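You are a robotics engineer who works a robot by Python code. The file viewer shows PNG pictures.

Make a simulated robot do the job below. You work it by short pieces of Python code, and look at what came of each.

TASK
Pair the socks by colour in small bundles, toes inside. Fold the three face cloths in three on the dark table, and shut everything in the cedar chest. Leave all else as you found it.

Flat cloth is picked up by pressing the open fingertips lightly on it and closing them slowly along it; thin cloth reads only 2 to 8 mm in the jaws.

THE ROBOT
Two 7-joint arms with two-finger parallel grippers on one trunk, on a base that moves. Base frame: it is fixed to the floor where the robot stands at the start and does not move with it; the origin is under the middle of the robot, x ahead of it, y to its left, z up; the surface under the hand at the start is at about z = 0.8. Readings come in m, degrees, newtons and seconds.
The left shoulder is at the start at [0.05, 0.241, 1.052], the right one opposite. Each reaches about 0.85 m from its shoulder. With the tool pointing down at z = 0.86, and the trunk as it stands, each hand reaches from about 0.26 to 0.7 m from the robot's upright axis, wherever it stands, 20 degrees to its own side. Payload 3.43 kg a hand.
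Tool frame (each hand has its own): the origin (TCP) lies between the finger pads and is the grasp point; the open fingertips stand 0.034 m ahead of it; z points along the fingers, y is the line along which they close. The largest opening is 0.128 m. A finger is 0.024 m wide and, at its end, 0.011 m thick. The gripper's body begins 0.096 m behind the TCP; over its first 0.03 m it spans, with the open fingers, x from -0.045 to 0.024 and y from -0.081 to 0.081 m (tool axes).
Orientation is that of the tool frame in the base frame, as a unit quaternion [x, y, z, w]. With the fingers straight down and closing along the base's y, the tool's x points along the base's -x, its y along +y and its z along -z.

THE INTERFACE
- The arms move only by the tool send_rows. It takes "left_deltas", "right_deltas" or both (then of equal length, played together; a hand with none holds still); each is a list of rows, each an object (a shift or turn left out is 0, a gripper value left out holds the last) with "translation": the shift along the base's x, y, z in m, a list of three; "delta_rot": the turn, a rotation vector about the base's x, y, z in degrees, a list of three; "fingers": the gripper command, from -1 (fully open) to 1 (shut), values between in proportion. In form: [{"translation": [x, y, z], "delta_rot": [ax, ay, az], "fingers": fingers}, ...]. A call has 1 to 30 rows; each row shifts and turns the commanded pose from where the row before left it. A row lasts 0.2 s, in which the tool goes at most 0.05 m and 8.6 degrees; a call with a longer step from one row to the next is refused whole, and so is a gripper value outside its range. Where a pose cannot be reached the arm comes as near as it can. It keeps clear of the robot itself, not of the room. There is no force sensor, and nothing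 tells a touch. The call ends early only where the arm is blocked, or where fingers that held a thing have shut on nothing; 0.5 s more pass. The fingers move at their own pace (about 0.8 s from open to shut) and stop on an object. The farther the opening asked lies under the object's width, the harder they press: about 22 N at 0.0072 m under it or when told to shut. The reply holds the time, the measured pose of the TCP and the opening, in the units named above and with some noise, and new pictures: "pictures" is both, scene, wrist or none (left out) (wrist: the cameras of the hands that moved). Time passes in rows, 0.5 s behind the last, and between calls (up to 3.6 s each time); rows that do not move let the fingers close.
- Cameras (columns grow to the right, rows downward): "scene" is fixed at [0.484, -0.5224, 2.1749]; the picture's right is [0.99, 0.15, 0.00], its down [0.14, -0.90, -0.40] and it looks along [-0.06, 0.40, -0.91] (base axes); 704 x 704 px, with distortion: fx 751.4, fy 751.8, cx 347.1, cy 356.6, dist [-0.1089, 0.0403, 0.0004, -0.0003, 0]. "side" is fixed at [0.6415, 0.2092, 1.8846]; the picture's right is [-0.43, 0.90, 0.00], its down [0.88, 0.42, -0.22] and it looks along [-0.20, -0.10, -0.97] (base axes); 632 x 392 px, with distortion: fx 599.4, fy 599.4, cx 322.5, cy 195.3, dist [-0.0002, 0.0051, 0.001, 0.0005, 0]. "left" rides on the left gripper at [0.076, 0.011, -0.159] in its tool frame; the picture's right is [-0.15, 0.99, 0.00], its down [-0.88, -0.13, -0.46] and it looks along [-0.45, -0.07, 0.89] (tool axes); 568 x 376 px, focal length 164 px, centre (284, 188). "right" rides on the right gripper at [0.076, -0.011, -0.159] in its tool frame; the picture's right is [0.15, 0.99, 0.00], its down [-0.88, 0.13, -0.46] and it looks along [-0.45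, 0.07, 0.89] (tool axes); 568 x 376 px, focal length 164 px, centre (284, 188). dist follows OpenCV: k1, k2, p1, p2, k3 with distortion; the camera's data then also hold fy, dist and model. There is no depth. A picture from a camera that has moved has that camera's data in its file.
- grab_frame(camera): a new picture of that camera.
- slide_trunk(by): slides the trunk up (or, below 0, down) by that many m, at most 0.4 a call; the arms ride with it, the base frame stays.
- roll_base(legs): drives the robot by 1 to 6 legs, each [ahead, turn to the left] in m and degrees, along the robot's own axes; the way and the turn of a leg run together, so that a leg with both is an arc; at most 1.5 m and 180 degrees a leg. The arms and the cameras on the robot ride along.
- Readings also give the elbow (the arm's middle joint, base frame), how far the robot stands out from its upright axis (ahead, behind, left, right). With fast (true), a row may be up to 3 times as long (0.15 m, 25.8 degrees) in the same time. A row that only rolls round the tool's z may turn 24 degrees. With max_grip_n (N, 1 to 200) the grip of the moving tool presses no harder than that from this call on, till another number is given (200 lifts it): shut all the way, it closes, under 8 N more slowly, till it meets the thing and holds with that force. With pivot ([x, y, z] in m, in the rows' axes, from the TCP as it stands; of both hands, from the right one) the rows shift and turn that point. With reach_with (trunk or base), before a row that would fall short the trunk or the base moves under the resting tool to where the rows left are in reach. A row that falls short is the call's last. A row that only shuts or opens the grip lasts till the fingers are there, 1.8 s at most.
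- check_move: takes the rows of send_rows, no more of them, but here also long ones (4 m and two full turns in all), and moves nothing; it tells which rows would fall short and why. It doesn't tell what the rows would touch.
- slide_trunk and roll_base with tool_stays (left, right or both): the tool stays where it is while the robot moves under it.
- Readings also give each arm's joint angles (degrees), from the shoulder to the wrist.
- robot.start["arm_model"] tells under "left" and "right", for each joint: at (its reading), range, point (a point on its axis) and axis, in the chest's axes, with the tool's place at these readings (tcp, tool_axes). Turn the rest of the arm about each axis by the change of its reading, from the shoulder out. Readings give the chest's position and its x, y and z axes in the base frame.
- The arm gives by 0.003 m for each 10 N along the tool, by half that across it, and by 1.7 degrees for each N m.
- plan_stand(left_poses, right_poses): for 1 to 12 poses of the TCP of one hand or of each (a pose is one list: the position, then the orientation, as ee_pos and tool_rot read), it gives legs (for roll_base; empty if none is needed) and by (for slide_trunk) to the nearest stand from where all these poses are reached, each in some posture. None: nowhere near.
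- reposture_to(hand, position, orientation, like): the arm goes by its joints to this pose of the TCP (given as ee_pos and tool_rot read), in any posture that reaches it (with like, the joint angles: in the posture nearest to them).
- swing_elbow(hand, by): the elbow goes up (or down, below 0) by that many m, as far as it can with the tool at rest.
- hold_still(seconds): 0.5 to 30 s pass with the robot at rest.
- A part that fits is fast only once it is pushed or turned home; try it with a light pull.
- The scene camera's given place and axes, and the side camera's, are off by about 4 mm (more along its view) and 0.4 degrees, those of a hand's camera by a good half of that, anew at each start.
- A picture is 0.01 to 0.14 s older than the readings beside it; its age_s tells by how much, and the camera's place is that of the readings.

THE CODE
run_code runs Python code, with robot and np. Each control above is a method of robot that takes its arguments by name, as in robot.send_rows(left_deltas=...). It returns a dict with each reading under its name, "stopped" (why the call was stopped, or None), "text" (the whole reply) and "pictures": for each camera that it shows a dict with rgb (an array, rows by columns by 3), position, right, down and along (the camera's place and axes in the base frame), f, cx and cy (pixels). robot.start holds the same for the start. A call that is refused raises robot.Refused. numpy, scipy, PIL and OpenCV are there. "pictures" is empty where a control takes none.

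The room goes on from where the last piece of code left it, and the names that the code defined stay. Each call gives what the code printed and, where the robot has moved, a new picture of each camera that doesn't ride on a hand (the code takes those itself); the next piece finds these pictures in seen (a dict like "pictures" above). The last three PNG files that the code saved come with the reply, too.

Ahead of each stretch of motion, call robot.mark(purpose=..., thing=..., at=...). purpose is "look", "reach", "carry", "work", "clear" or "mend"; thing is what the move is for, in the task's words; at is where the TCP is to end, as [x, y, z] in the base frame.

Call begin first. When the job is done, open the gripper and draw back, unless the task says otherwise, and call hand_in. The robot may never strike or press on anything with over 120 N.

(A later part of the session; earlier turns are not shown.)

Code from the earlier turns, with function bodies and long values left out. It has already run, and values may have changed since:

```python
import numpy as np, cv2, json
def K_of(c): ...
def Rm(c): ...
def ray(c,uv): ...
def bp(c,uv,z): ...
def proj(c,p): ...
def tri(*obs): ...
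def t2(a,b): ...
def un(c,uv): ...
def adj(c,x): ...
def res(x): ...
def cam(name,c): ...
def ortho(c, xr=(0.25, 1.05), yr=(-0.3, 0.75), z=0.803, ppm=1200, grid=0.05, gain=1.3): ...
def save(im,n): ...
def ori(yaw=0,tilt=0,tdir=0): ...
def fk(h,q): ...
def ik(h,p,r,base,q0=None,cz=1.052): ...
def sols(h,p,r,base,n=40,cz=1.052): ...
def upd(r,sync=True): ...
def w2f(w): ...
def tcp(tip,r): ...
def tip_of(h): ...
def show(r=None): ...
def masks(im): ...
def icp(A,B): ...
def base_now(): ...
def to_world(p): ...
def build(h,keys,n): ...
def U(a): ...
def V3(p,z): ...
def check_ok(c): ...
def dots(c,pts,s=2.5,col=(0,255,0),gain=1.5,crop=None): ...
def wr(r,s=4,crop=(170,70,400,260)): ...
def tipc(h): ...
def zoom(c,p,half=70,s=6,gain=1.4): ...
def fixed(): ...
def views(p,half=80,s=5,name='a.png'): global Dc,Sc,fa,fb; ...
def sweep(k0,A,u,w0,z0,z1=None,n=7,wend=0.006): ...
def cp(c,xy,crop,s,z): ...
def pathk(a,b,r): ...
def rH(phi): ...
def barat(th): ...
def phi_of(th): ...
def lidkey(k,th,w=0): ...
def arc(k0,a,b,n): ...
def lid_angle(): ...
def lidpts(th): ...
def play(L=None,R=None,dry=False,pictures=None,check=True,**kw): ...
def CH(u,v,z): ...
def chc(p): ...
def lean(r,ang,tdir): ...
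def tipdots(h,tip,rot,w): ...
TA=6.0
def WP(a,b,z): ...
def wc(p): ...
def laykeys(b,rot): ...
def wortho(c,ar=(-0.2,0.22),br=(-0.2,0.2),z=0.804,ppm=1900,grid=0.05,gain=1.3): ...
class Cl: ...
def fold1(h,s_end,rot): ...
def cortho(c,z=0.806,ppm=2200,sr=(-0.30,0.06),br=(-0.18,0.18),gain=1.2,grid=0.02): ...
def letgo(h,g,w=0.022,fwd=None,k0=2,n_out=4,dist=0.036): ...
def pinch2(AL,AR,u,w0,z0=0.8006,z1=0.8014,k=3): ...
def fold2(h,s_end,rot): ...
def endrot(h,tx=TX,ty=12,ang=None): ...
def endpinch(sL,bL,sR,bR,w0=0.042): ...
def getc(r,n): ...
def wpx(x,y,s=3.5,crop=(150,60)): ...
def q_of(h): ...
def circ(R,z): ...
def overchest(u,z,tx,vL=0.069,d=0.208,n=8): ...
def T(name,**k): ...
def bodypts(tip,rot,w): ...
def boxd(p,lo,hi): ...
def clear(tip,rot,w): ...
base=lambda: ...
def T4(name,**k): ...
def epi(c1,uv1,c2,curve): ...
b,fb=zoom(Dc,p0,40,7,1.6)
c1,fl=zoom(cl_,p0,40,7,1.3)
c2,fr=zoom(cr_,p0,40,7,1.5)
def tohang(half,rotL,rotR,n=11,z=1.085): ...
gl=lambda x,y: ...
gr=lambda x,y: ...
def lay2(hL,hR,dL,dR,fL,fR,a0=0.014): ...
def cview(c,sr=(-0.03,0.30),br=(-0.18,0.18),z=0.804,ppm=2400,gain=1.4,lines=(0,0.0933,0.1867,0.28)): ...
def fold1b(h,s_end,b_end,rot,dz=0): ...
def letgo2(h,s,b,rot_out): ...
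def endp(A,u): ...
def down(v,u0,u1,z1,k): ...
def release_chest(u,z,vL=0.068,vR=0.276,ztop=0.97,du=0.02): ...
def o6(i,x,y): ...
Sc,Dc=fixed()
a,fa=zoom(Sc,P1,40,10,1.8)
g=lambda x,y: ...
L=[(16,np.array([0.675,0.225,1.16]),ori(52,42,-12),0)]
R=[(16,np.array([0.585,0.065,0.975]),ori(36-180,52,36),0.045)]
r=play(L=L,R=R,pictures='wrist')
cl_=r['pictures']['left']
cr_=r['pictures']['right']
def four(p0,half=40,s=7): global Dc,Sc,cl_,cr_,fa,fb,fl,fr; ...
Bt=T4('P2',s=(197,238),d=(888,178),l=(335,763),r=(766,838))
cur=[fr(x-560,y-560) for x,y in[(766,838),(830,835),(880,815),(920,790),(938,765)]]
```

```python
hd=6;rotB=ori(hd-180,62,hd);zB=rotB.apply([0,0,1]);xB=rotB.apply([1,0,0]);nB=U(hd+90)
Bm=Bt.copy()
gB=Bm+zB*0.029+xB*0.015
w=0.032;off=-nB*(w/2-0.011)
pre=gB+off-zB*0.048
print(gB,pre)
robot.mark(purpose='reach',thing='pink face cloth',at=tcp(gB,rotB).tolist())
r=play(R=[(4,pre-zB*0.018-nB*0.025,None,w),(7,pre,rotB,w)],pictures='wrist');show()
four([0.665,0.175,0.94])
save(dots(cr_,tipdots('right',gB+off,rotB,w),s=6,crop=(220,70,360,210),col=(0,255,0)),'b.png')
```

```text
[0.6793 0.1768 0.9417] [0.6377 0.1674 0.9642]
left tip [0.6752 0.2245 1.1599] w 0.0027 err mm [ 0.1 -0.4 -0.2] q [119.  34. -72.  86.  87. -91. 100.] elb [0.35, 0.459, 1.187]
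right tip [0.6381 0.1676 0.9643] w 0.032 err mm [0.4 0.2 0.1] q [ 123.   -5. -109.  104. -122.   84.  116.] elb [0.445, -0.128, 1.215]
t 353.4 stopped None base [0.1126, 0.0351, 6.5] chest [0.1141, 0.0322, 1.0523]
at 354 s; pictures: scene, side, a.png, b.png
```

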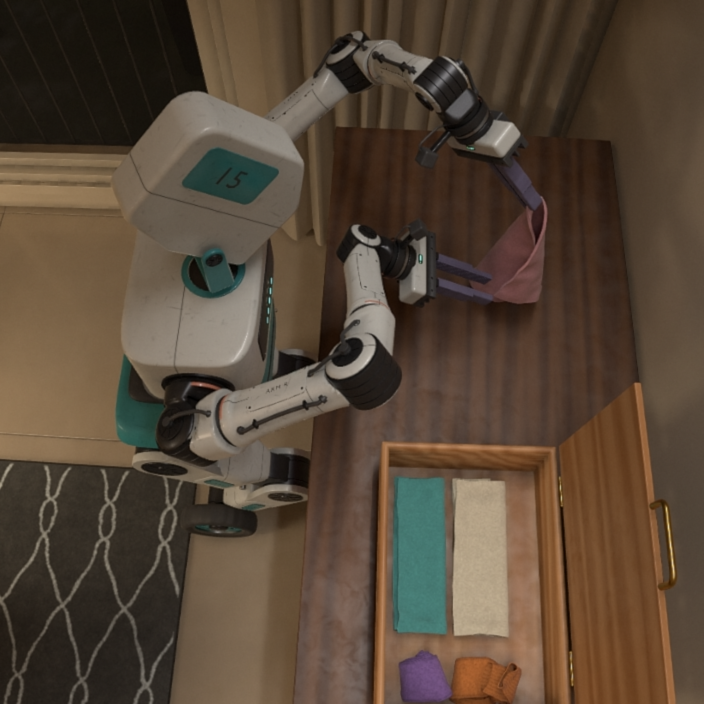

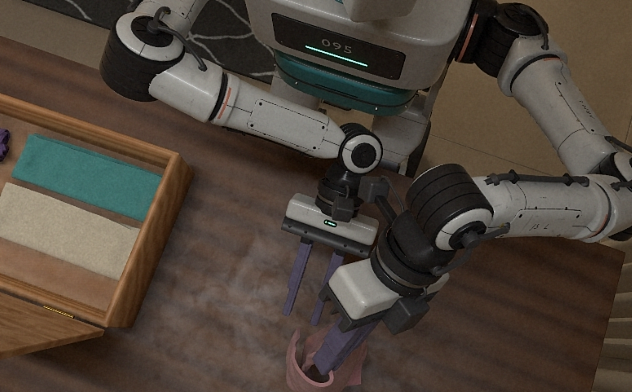

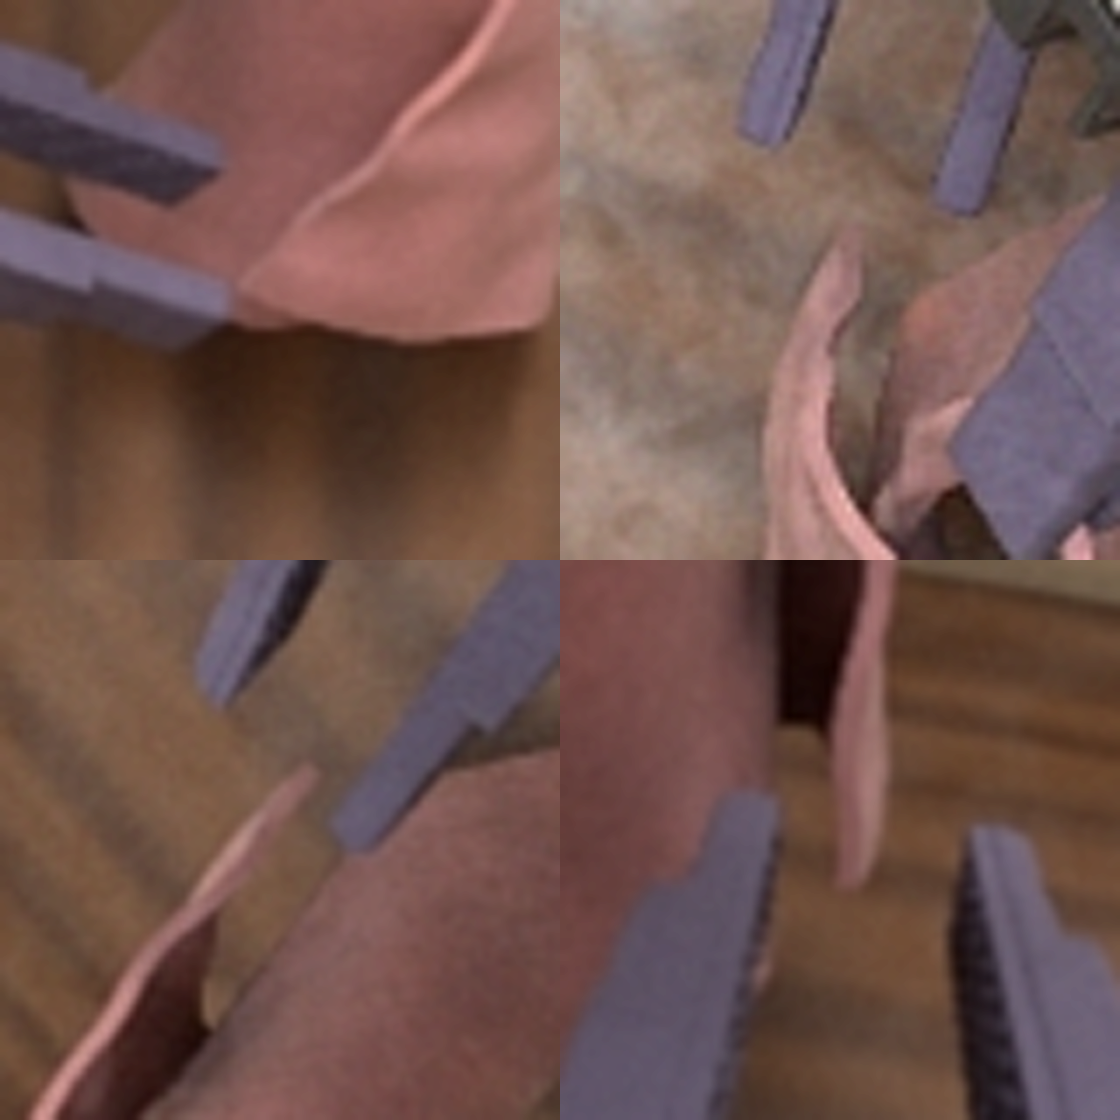

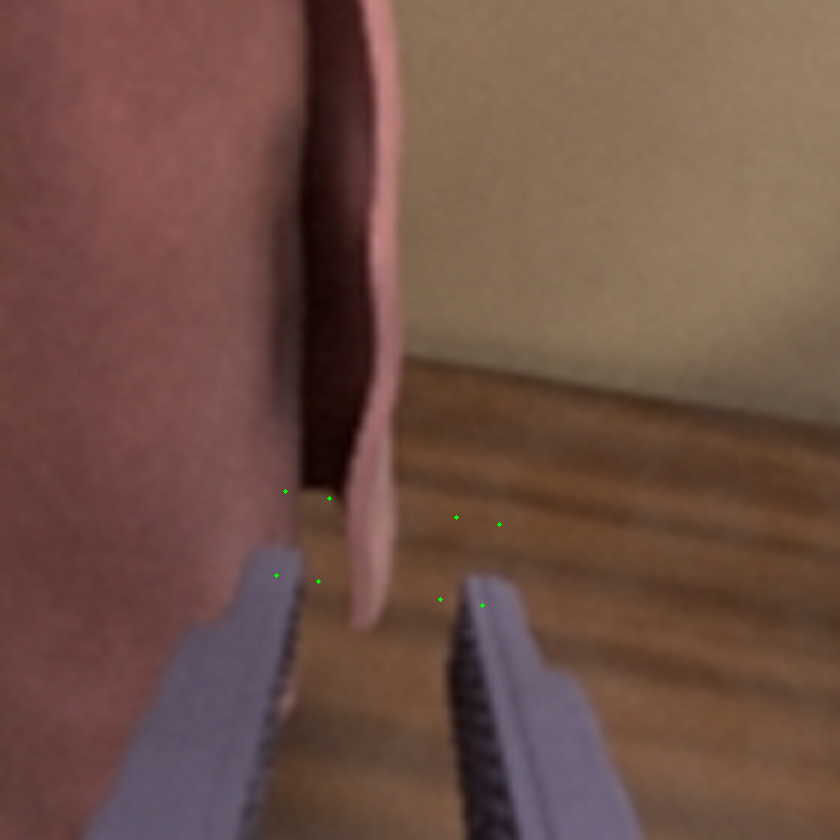

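```python
gI=gB+off-nB*0.002
R=[(4,gI,None,w),(5,gI+nB*0.001,None,0.016),(6,gI+nB*0.002,None,0),(8,gI+nB*0.003,None,0)]
r=play(R=R,pictures='wrist');show()
four([0.665,0.175,0.94])
```

```text
left tip [0.6752 0.2247 1.1598] w 0.0027 err mm [ 0.1 -0.2 -0.3] q [119.  34. -72.  86.  87. -91. 100.] elb [0.35, 0.459, 1.187]
right tip [0.68   0.1722 0.9421] w 0.0031 err mm [ 0.3 -0.7  0.4] q [ 119.   -5. -113.   98. -126.   78.  114.] elb [0.456, -0.126, 1.196]
t 355.2 stopped None base [0.1126, 0.0351, 6.5] chest [0.1141, 0.0324, 1.0522]
at 356 s; pictures: scene, side, a.png
```

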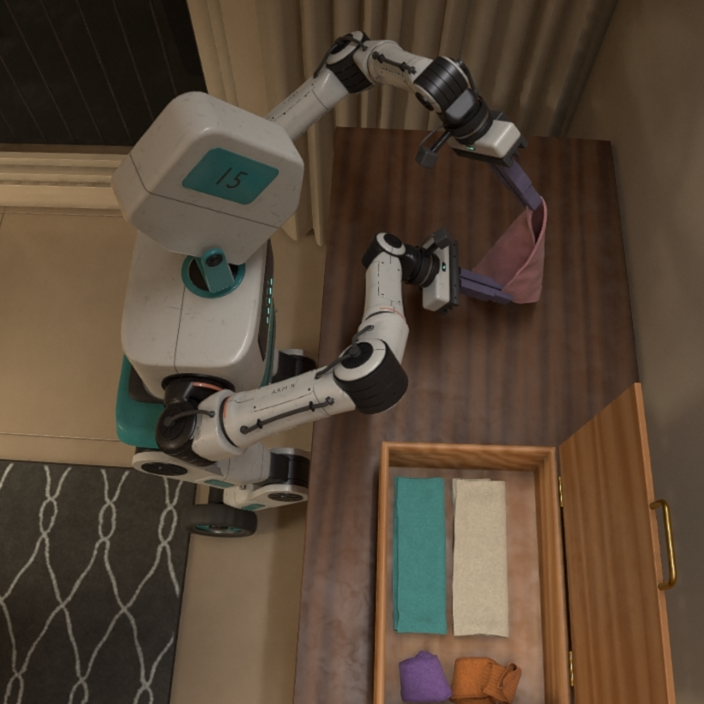

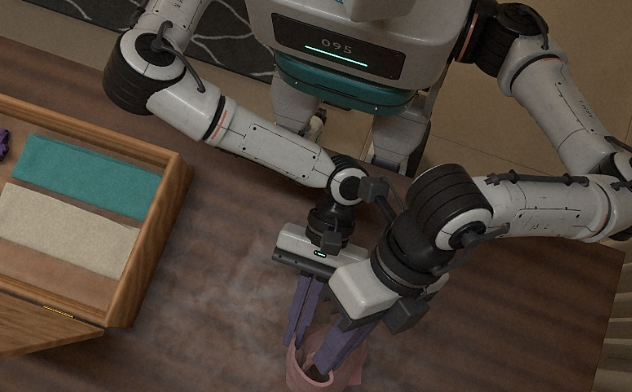

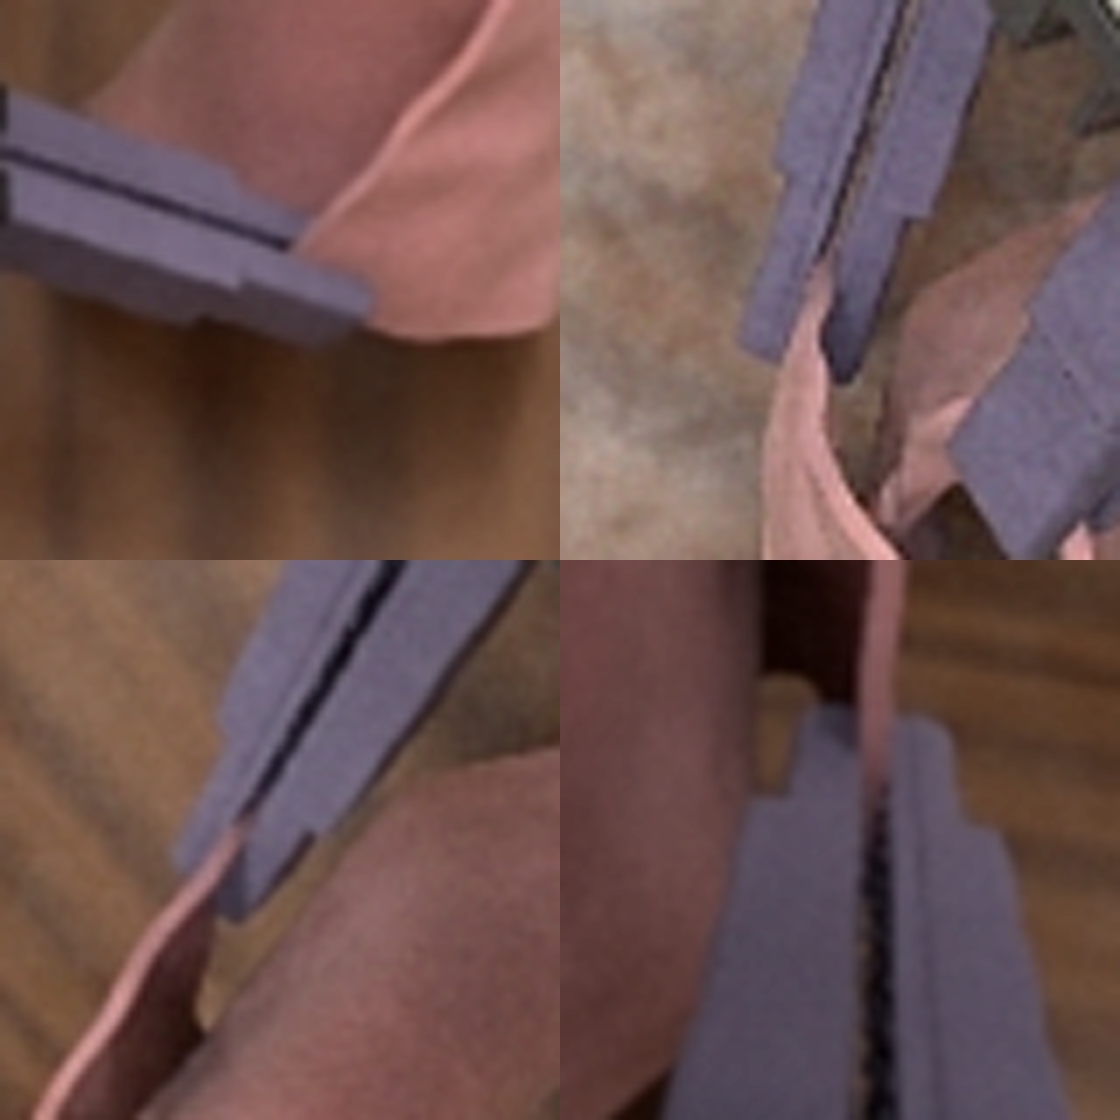

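```python
L,R=tohang(0.120,ori(TA-90,48,TA),ori(TA-90,48,TA),n=17,z=1.09)
robot.mark(purpose='work',thing='pink face cloth',at=tcp(R[-1][1],R[-1][2]).tolist())
r=play(L=L,R=R,pictures='wrist');show()
PA=r['pictures']
views(WP(0.14,0,0.98),half=120,s=3.6)
save(np.hstack([dots(PA['left'],None,s=2.4,crop=(100,0,468,270)),dots(PA['right'],None,s=2.4,crop=(100,0,468,270))]),'b.png')
```

```text
left tip [0.6468 0.2639 1.0899] w 0.0027 err mm [ 0.1 -0.  -0.1] q [120.  43. -84. 110.  76. -89. -24.] elb [0.319, 0.497, 1.176]
right tip [0.6718 0.0251 1.09  ] w 0.0031 err mm [ 0.2 -0.3  0. ] q [ 146.   21. -115.  103.  -86.   68.  -11.] elb [0.37, -0.277, 1.295]
t 360.1 stopped None base [0.1126, 0.0351, 6.5] chest [0.1142, 0.0322, 1.0529]
at 360 s; pictures: scene, side, a.png, b.png
```

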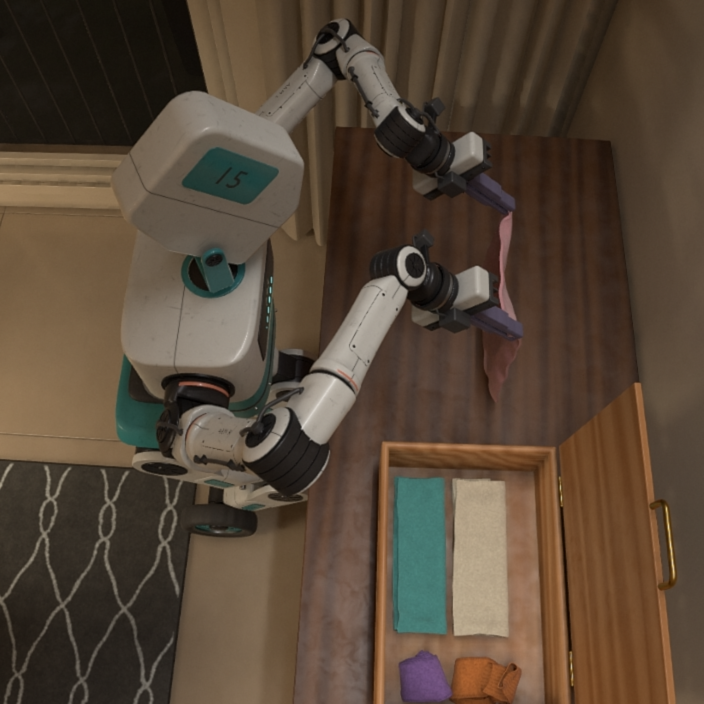

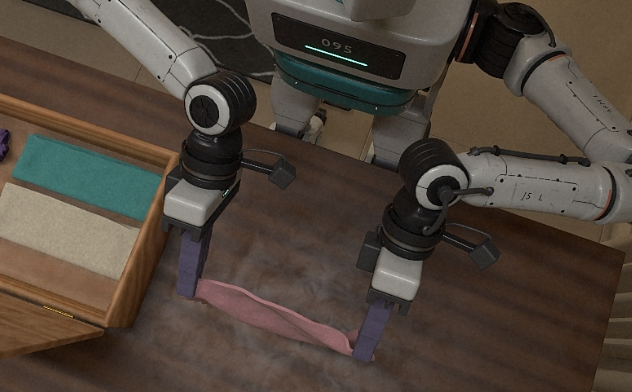

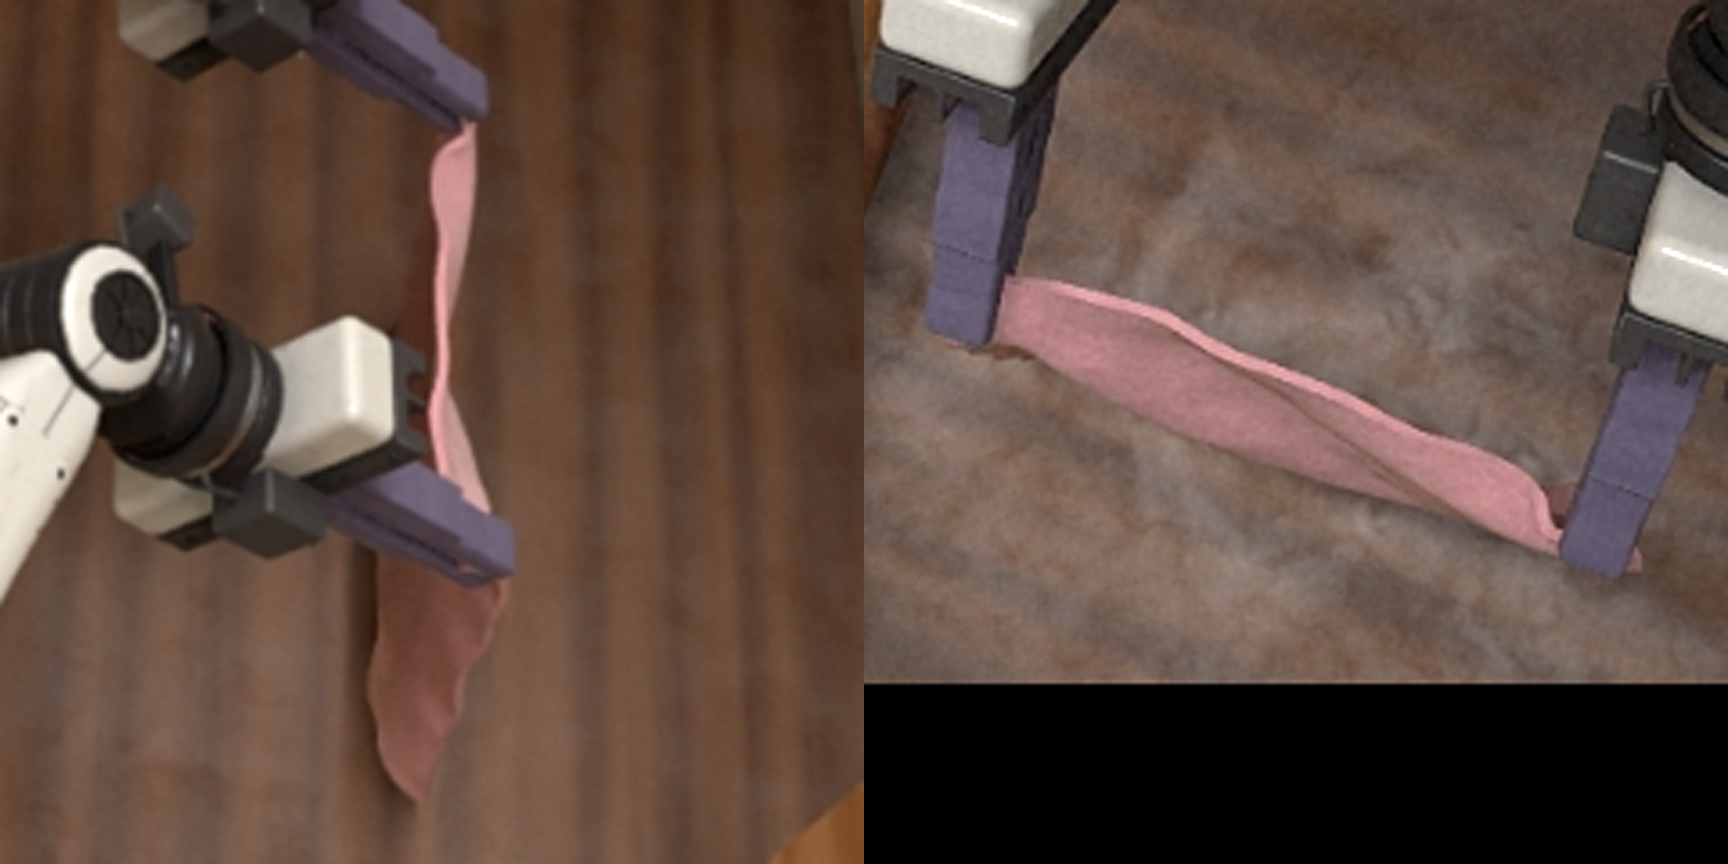

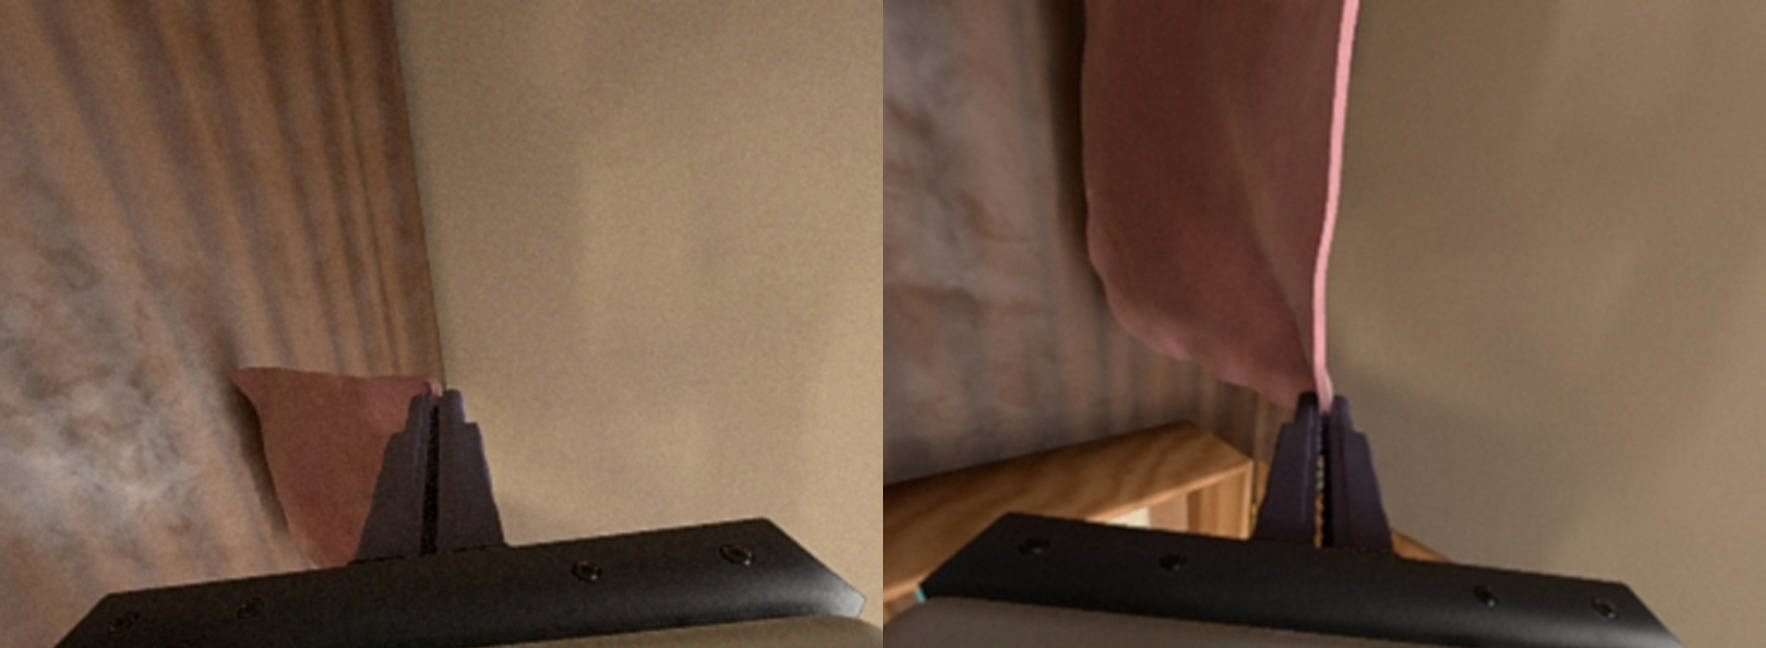

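```python
L,R=lay2(0.126,0.119,0.008,-0.004,lambda t:ori(TA-90,t,TA),lambda t:ori(TA-90,t,TA),a0=0.014)
robot.mark(purpose='work',thing='pink face cloth',at=tcp(R[-1][1],R[-1][2]).tolist())
r=play(L=L,R=R,pictures='wrist');show()
PA=r['pictures']
views(WP(0.03,0,0.81),half=120,s=3.6)
save(np.hstack([dots(PA['left'],None,s=2.4,crop=(100,0,468,270)),dots(PA['right'],None,s=2.4,crop=(100,0,468,270))]),'b.png')
```

```text
left tip [0.4052 0.2449 0.8221] w 0.0027 err mm [-0.2  0.2  0.1] q [102.  53. -92. 140.  94. -89.  -4.] elb [0.307, 0.534, 1.092]
right tip [0.4426 0.0022 0.8219] w 0.0031 err mm [-0.3 -0.2 -0.1] q [ 129.   20. -118.  128.  -72.   60.    6.] elb [0.435, -0.265, 1.233]
t 364.4 stopped None base [0.1126, 0.0351, 6.5] chest [0.114, 0.0324, 1.0524]
at 365 s; pictures: scene, side, a.png, b.png
```

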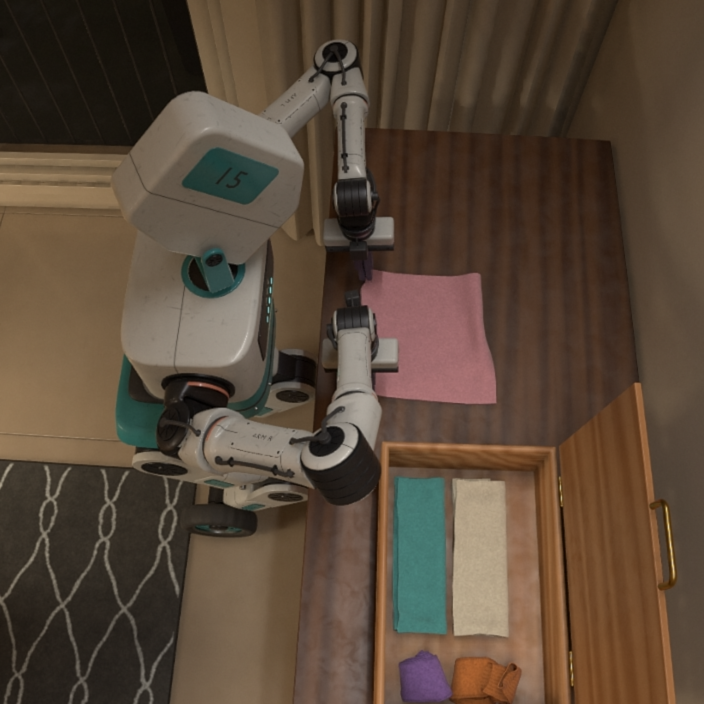

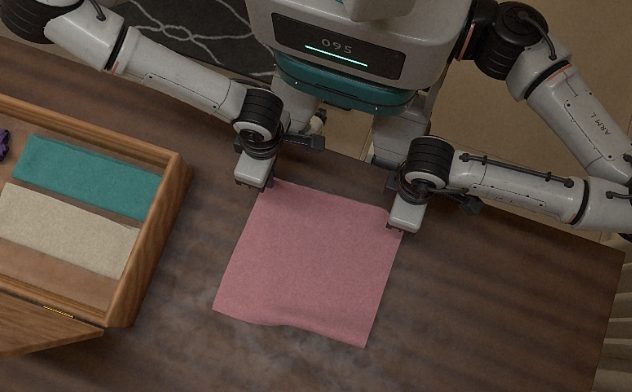

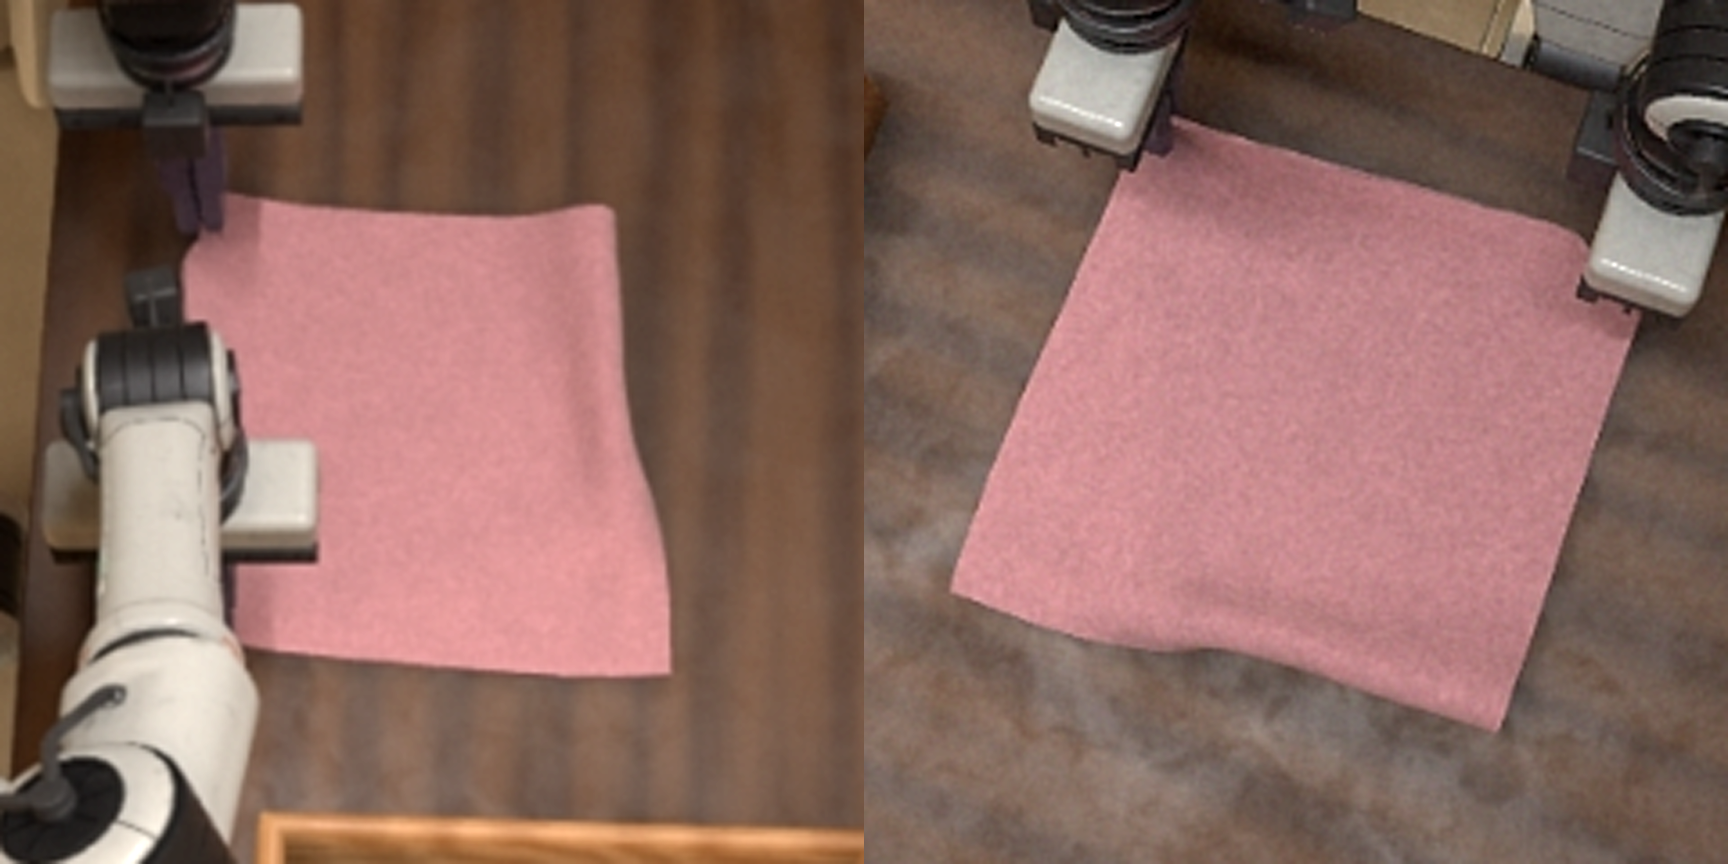

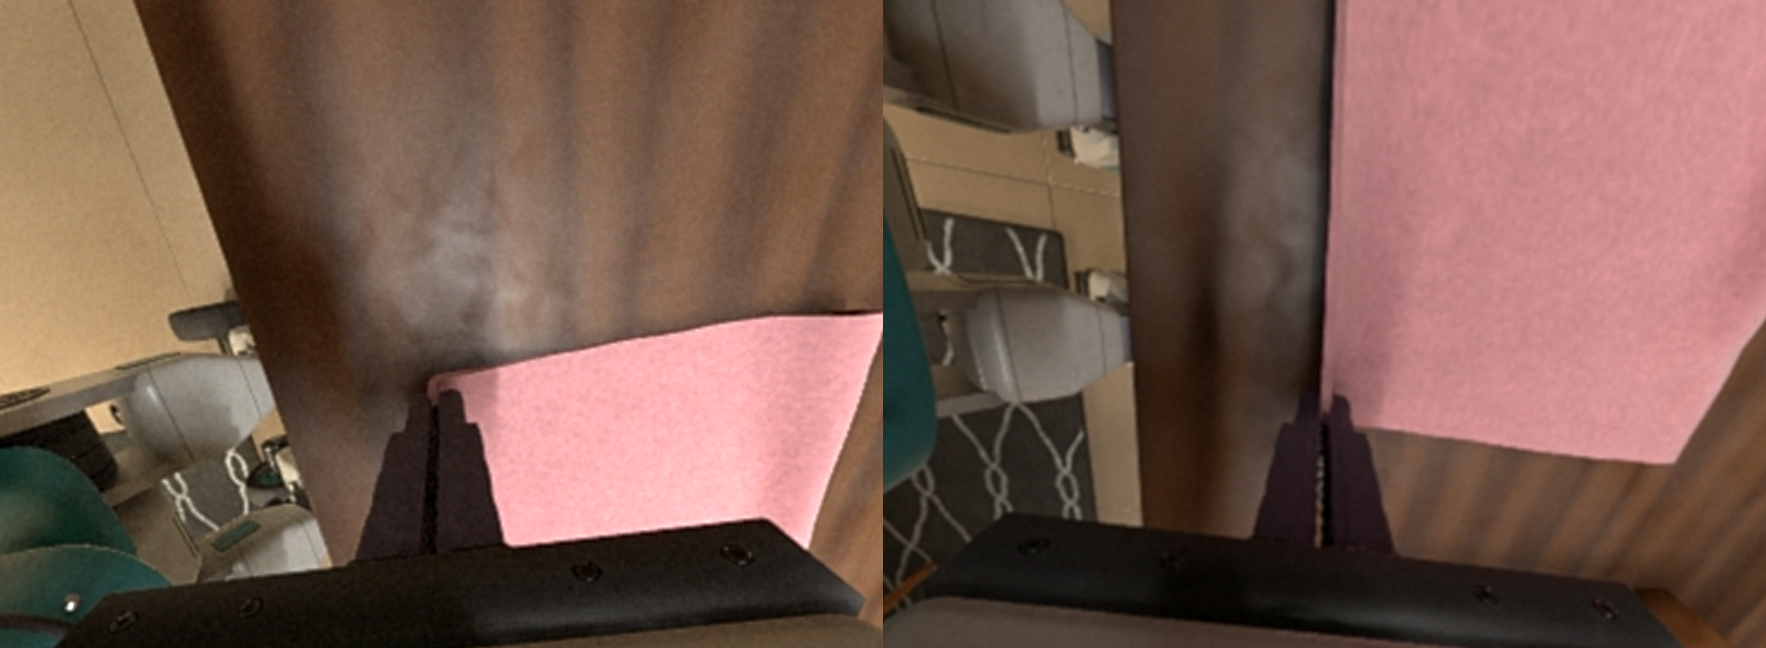

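```python
FRs=bp(Sc,fa(671,672),0.802);FRd=bp(Dc,fb(950-864,592),0.802);print(wc(FRs),wc(FRd))
print(tri((Sc,fa(612,208)),(Dc,fb(1498-864,730))), wc(tri((Sc,fa(612,208)),(Dc,fb(1498-864,730)))[0]))
print(wc(tipc('left')),wc(tipc('right')))
a=wortho(Sc,ar=(-0.16,0.22),br=(-0.18,0.18),ppm=2300);b=wortho(Dc,ar=(-0.16,0.22),br=(-0.18,0.18),ppm=2300)
save(np.hstack([a,b]),'a.png')
save(np.hstack([dots(PA['left'],None,s=4,crop=(330,90,568,260)),dots(PA['right'],None,s=4,crop=(330,30,568,200))]),'b.png')
```

```text
[ 0.1592 -0.1325  0.802 ] [ 0.1607 -0.1356  0.802 ]
(array([0.6354, 0.2819, 0.8278]), [0.0011, 0.0011]) [0.1306 0.139  0.8278]
[-0.102  0.126  0.822] [-0.09  -0.119  0.822]
at 365 s; pictures: a.png, b.png
```

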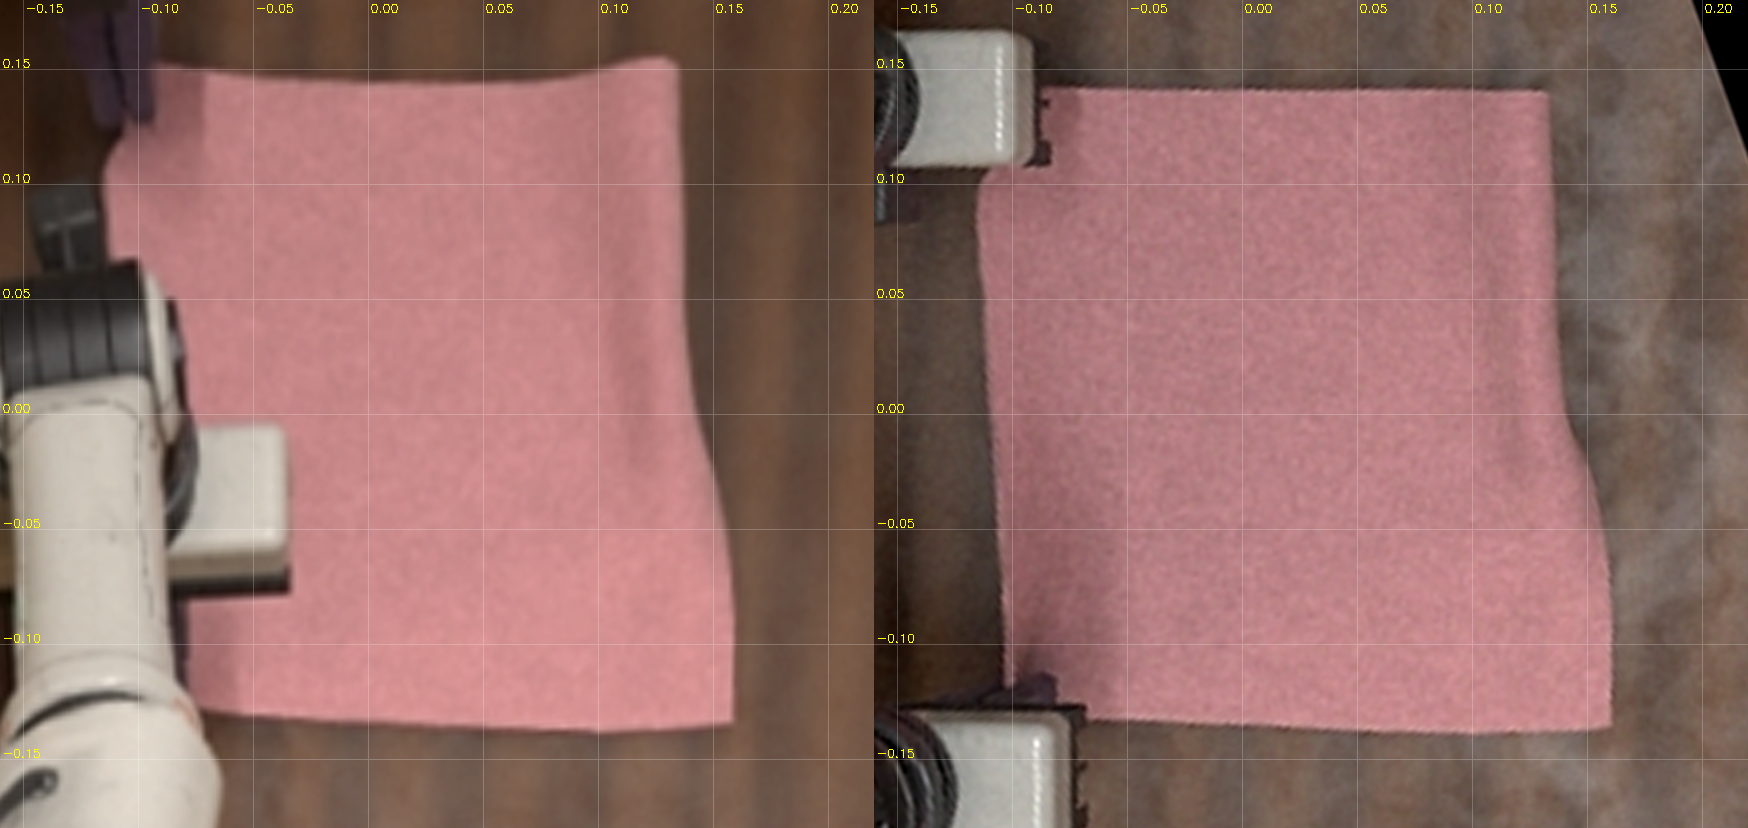

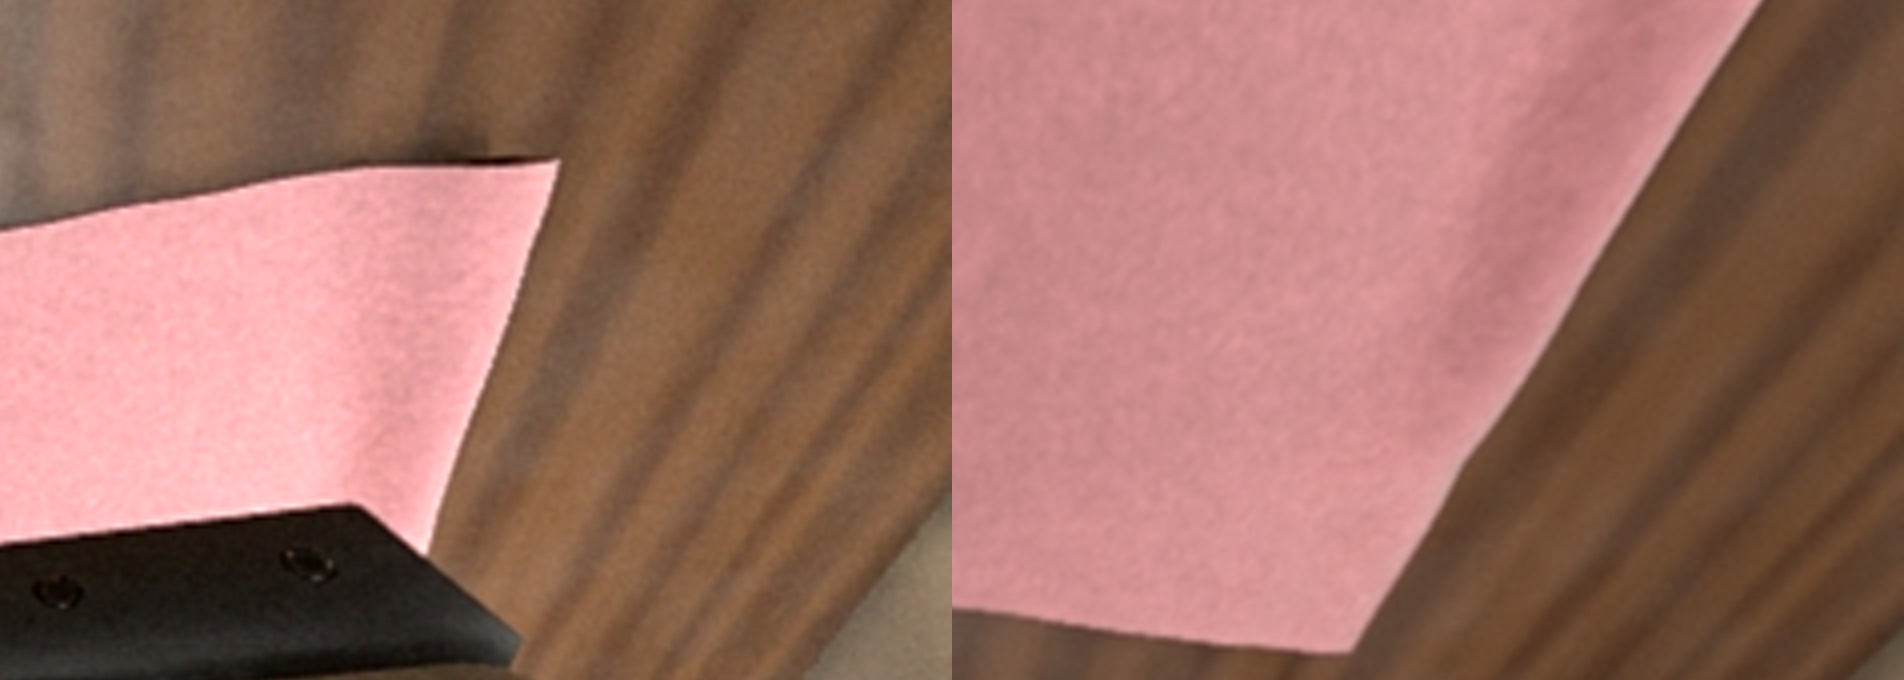

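```python
L=[(6,WP(-0.134,0.126,0.822),ori(TA-90,9,TA+180),0)];R=[(6,WP(-0.118,-0.119,0.822),ori(TA-90,6,TA+180),0)]
robot.mark(purpose='work',thing='pink face cloth',at=tcp(R[-1][1],R[-1][2]).tolist())
r=play(L=L,R=R,pictures='wrist');show()
PA=r['pictures'];Sc,Dc=fixed()
a=wortho(Sc,ar=(-0.18,0.20),br=(-0.18,0.18),ppm=2300);b=wortho(Dc,ar=(-0.18,0.20),br=(-0.18,0.18),ppm=2300)
save(np.hstack([a,b]),'a.png')
```

```text
left tip [0.3738 0.2409 0.8225] w 0.0027 err mm [ 0.3 -0.5  0.5] q [101.  51. -93. 132. 107. -91. -10.] elb [0.316, 0.529, 1.09]
right tip [ 0.4153 -0.0009  0.8223] w 0.0031 err mm [ 0.2 -0.2  0.3] q [ 124.   22. -115.  123.  -61.   66.   -4.] elb [0.449, -0.274, 1.209]
t 366.2 stopped None base [0.1126, 0.0351, 6.5] chest [0.1141, 0.0323, 1.052]
at 366 s; pictures: scene, side, a.png
```

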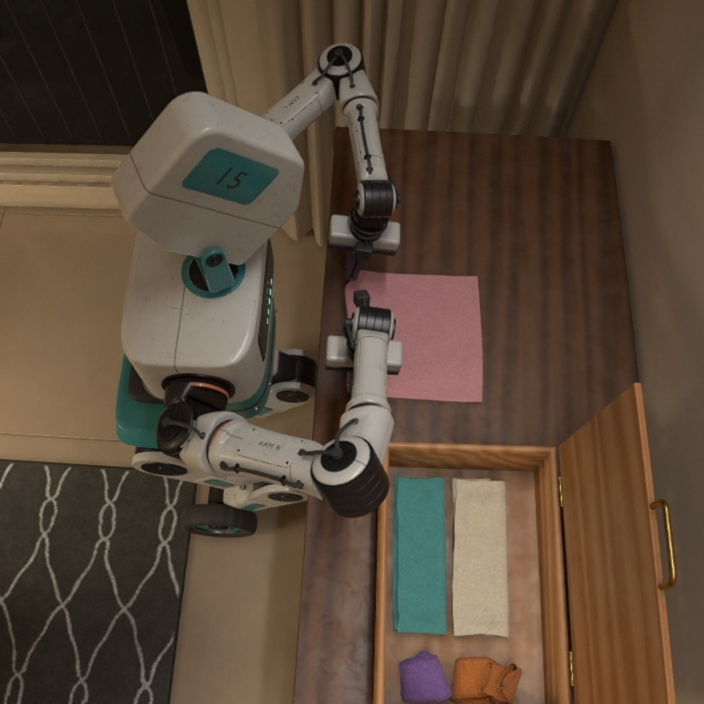

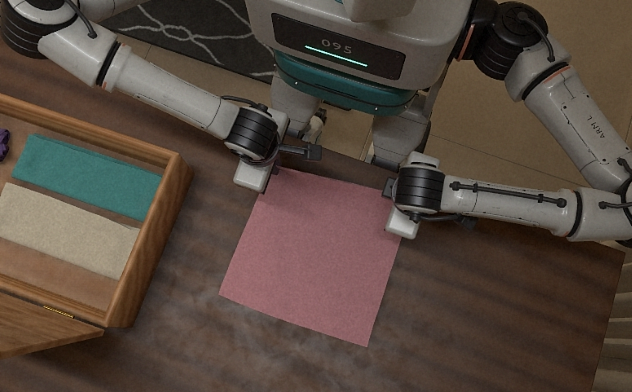

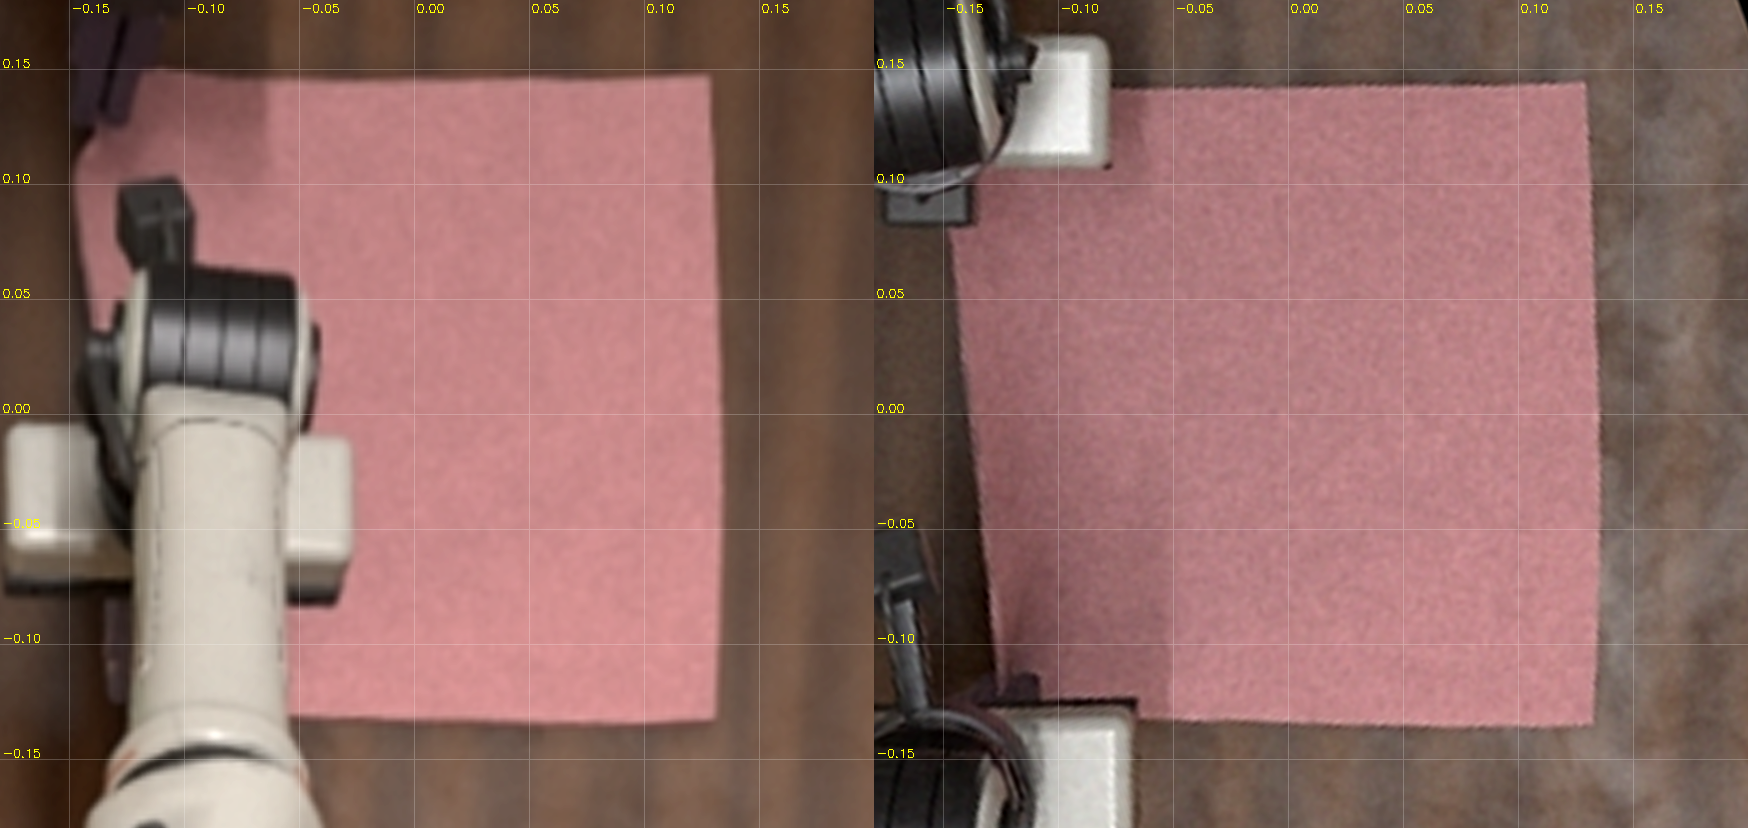

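```python
cl=Cl((0.1295,0.1445),(0.1325,-0.134));print(cl.w,cl.ang,cl.C(tipc('left')),cl.C(tipc('right')))
L=fold1b('left',0.114,0.1205,ori(cl.ang-90,30,cl.ang+180),0.009);R=fold1b('right',0.128,-0.125,ori(cl.ang-90,30,cl.ang+180))
robot.mark(purpose='work',thing='pink face cloth',at=tcp(R[-1][1],R[-1][2]).tolist())
r=play(L=L,R=R,pictures='wrist');show()
PA=r['pictures'];Sc,Dc=fixed()
save(np.hstack([cview(Sc,z=0.808),cview(Dc,z=0.808)]),'a.png')
save(np.hstack([dots(PA['left'],None,s=2.4,crop=(100,0,468,270)),dots(PA['right'],None,s=2.4,crop=(100,0,468,270))]),'b.png')
```

```text
0.2785161575205288 6.617165855076437 [0.2637 0.1236 0.822 ] [ 0.2503 -0.1216  0.822 ]
left tip [0.5225 0.2555 0.8202] w 0.0027 err mm [-0.1  0.2  0.2] q [  96.   27.  -99.   71.  118. -107.  -45.] elb [0.404, 0.434, 1.076]
right tip [0.5363 0.0098 0.8196] w 0.0031 err mm [-0.8 -0.1 -0.3] q [ 104.   11. -114.   67.  -46.   96.  -41.] elb [0.494, -0.21, 1.118]
t 369.6 stopped None base [0.1126, 0.0351, 6.5] chest [0.1141, 0.0323, 1.052]
at 370 s; pictures: scene, side, a.png, b.png
```

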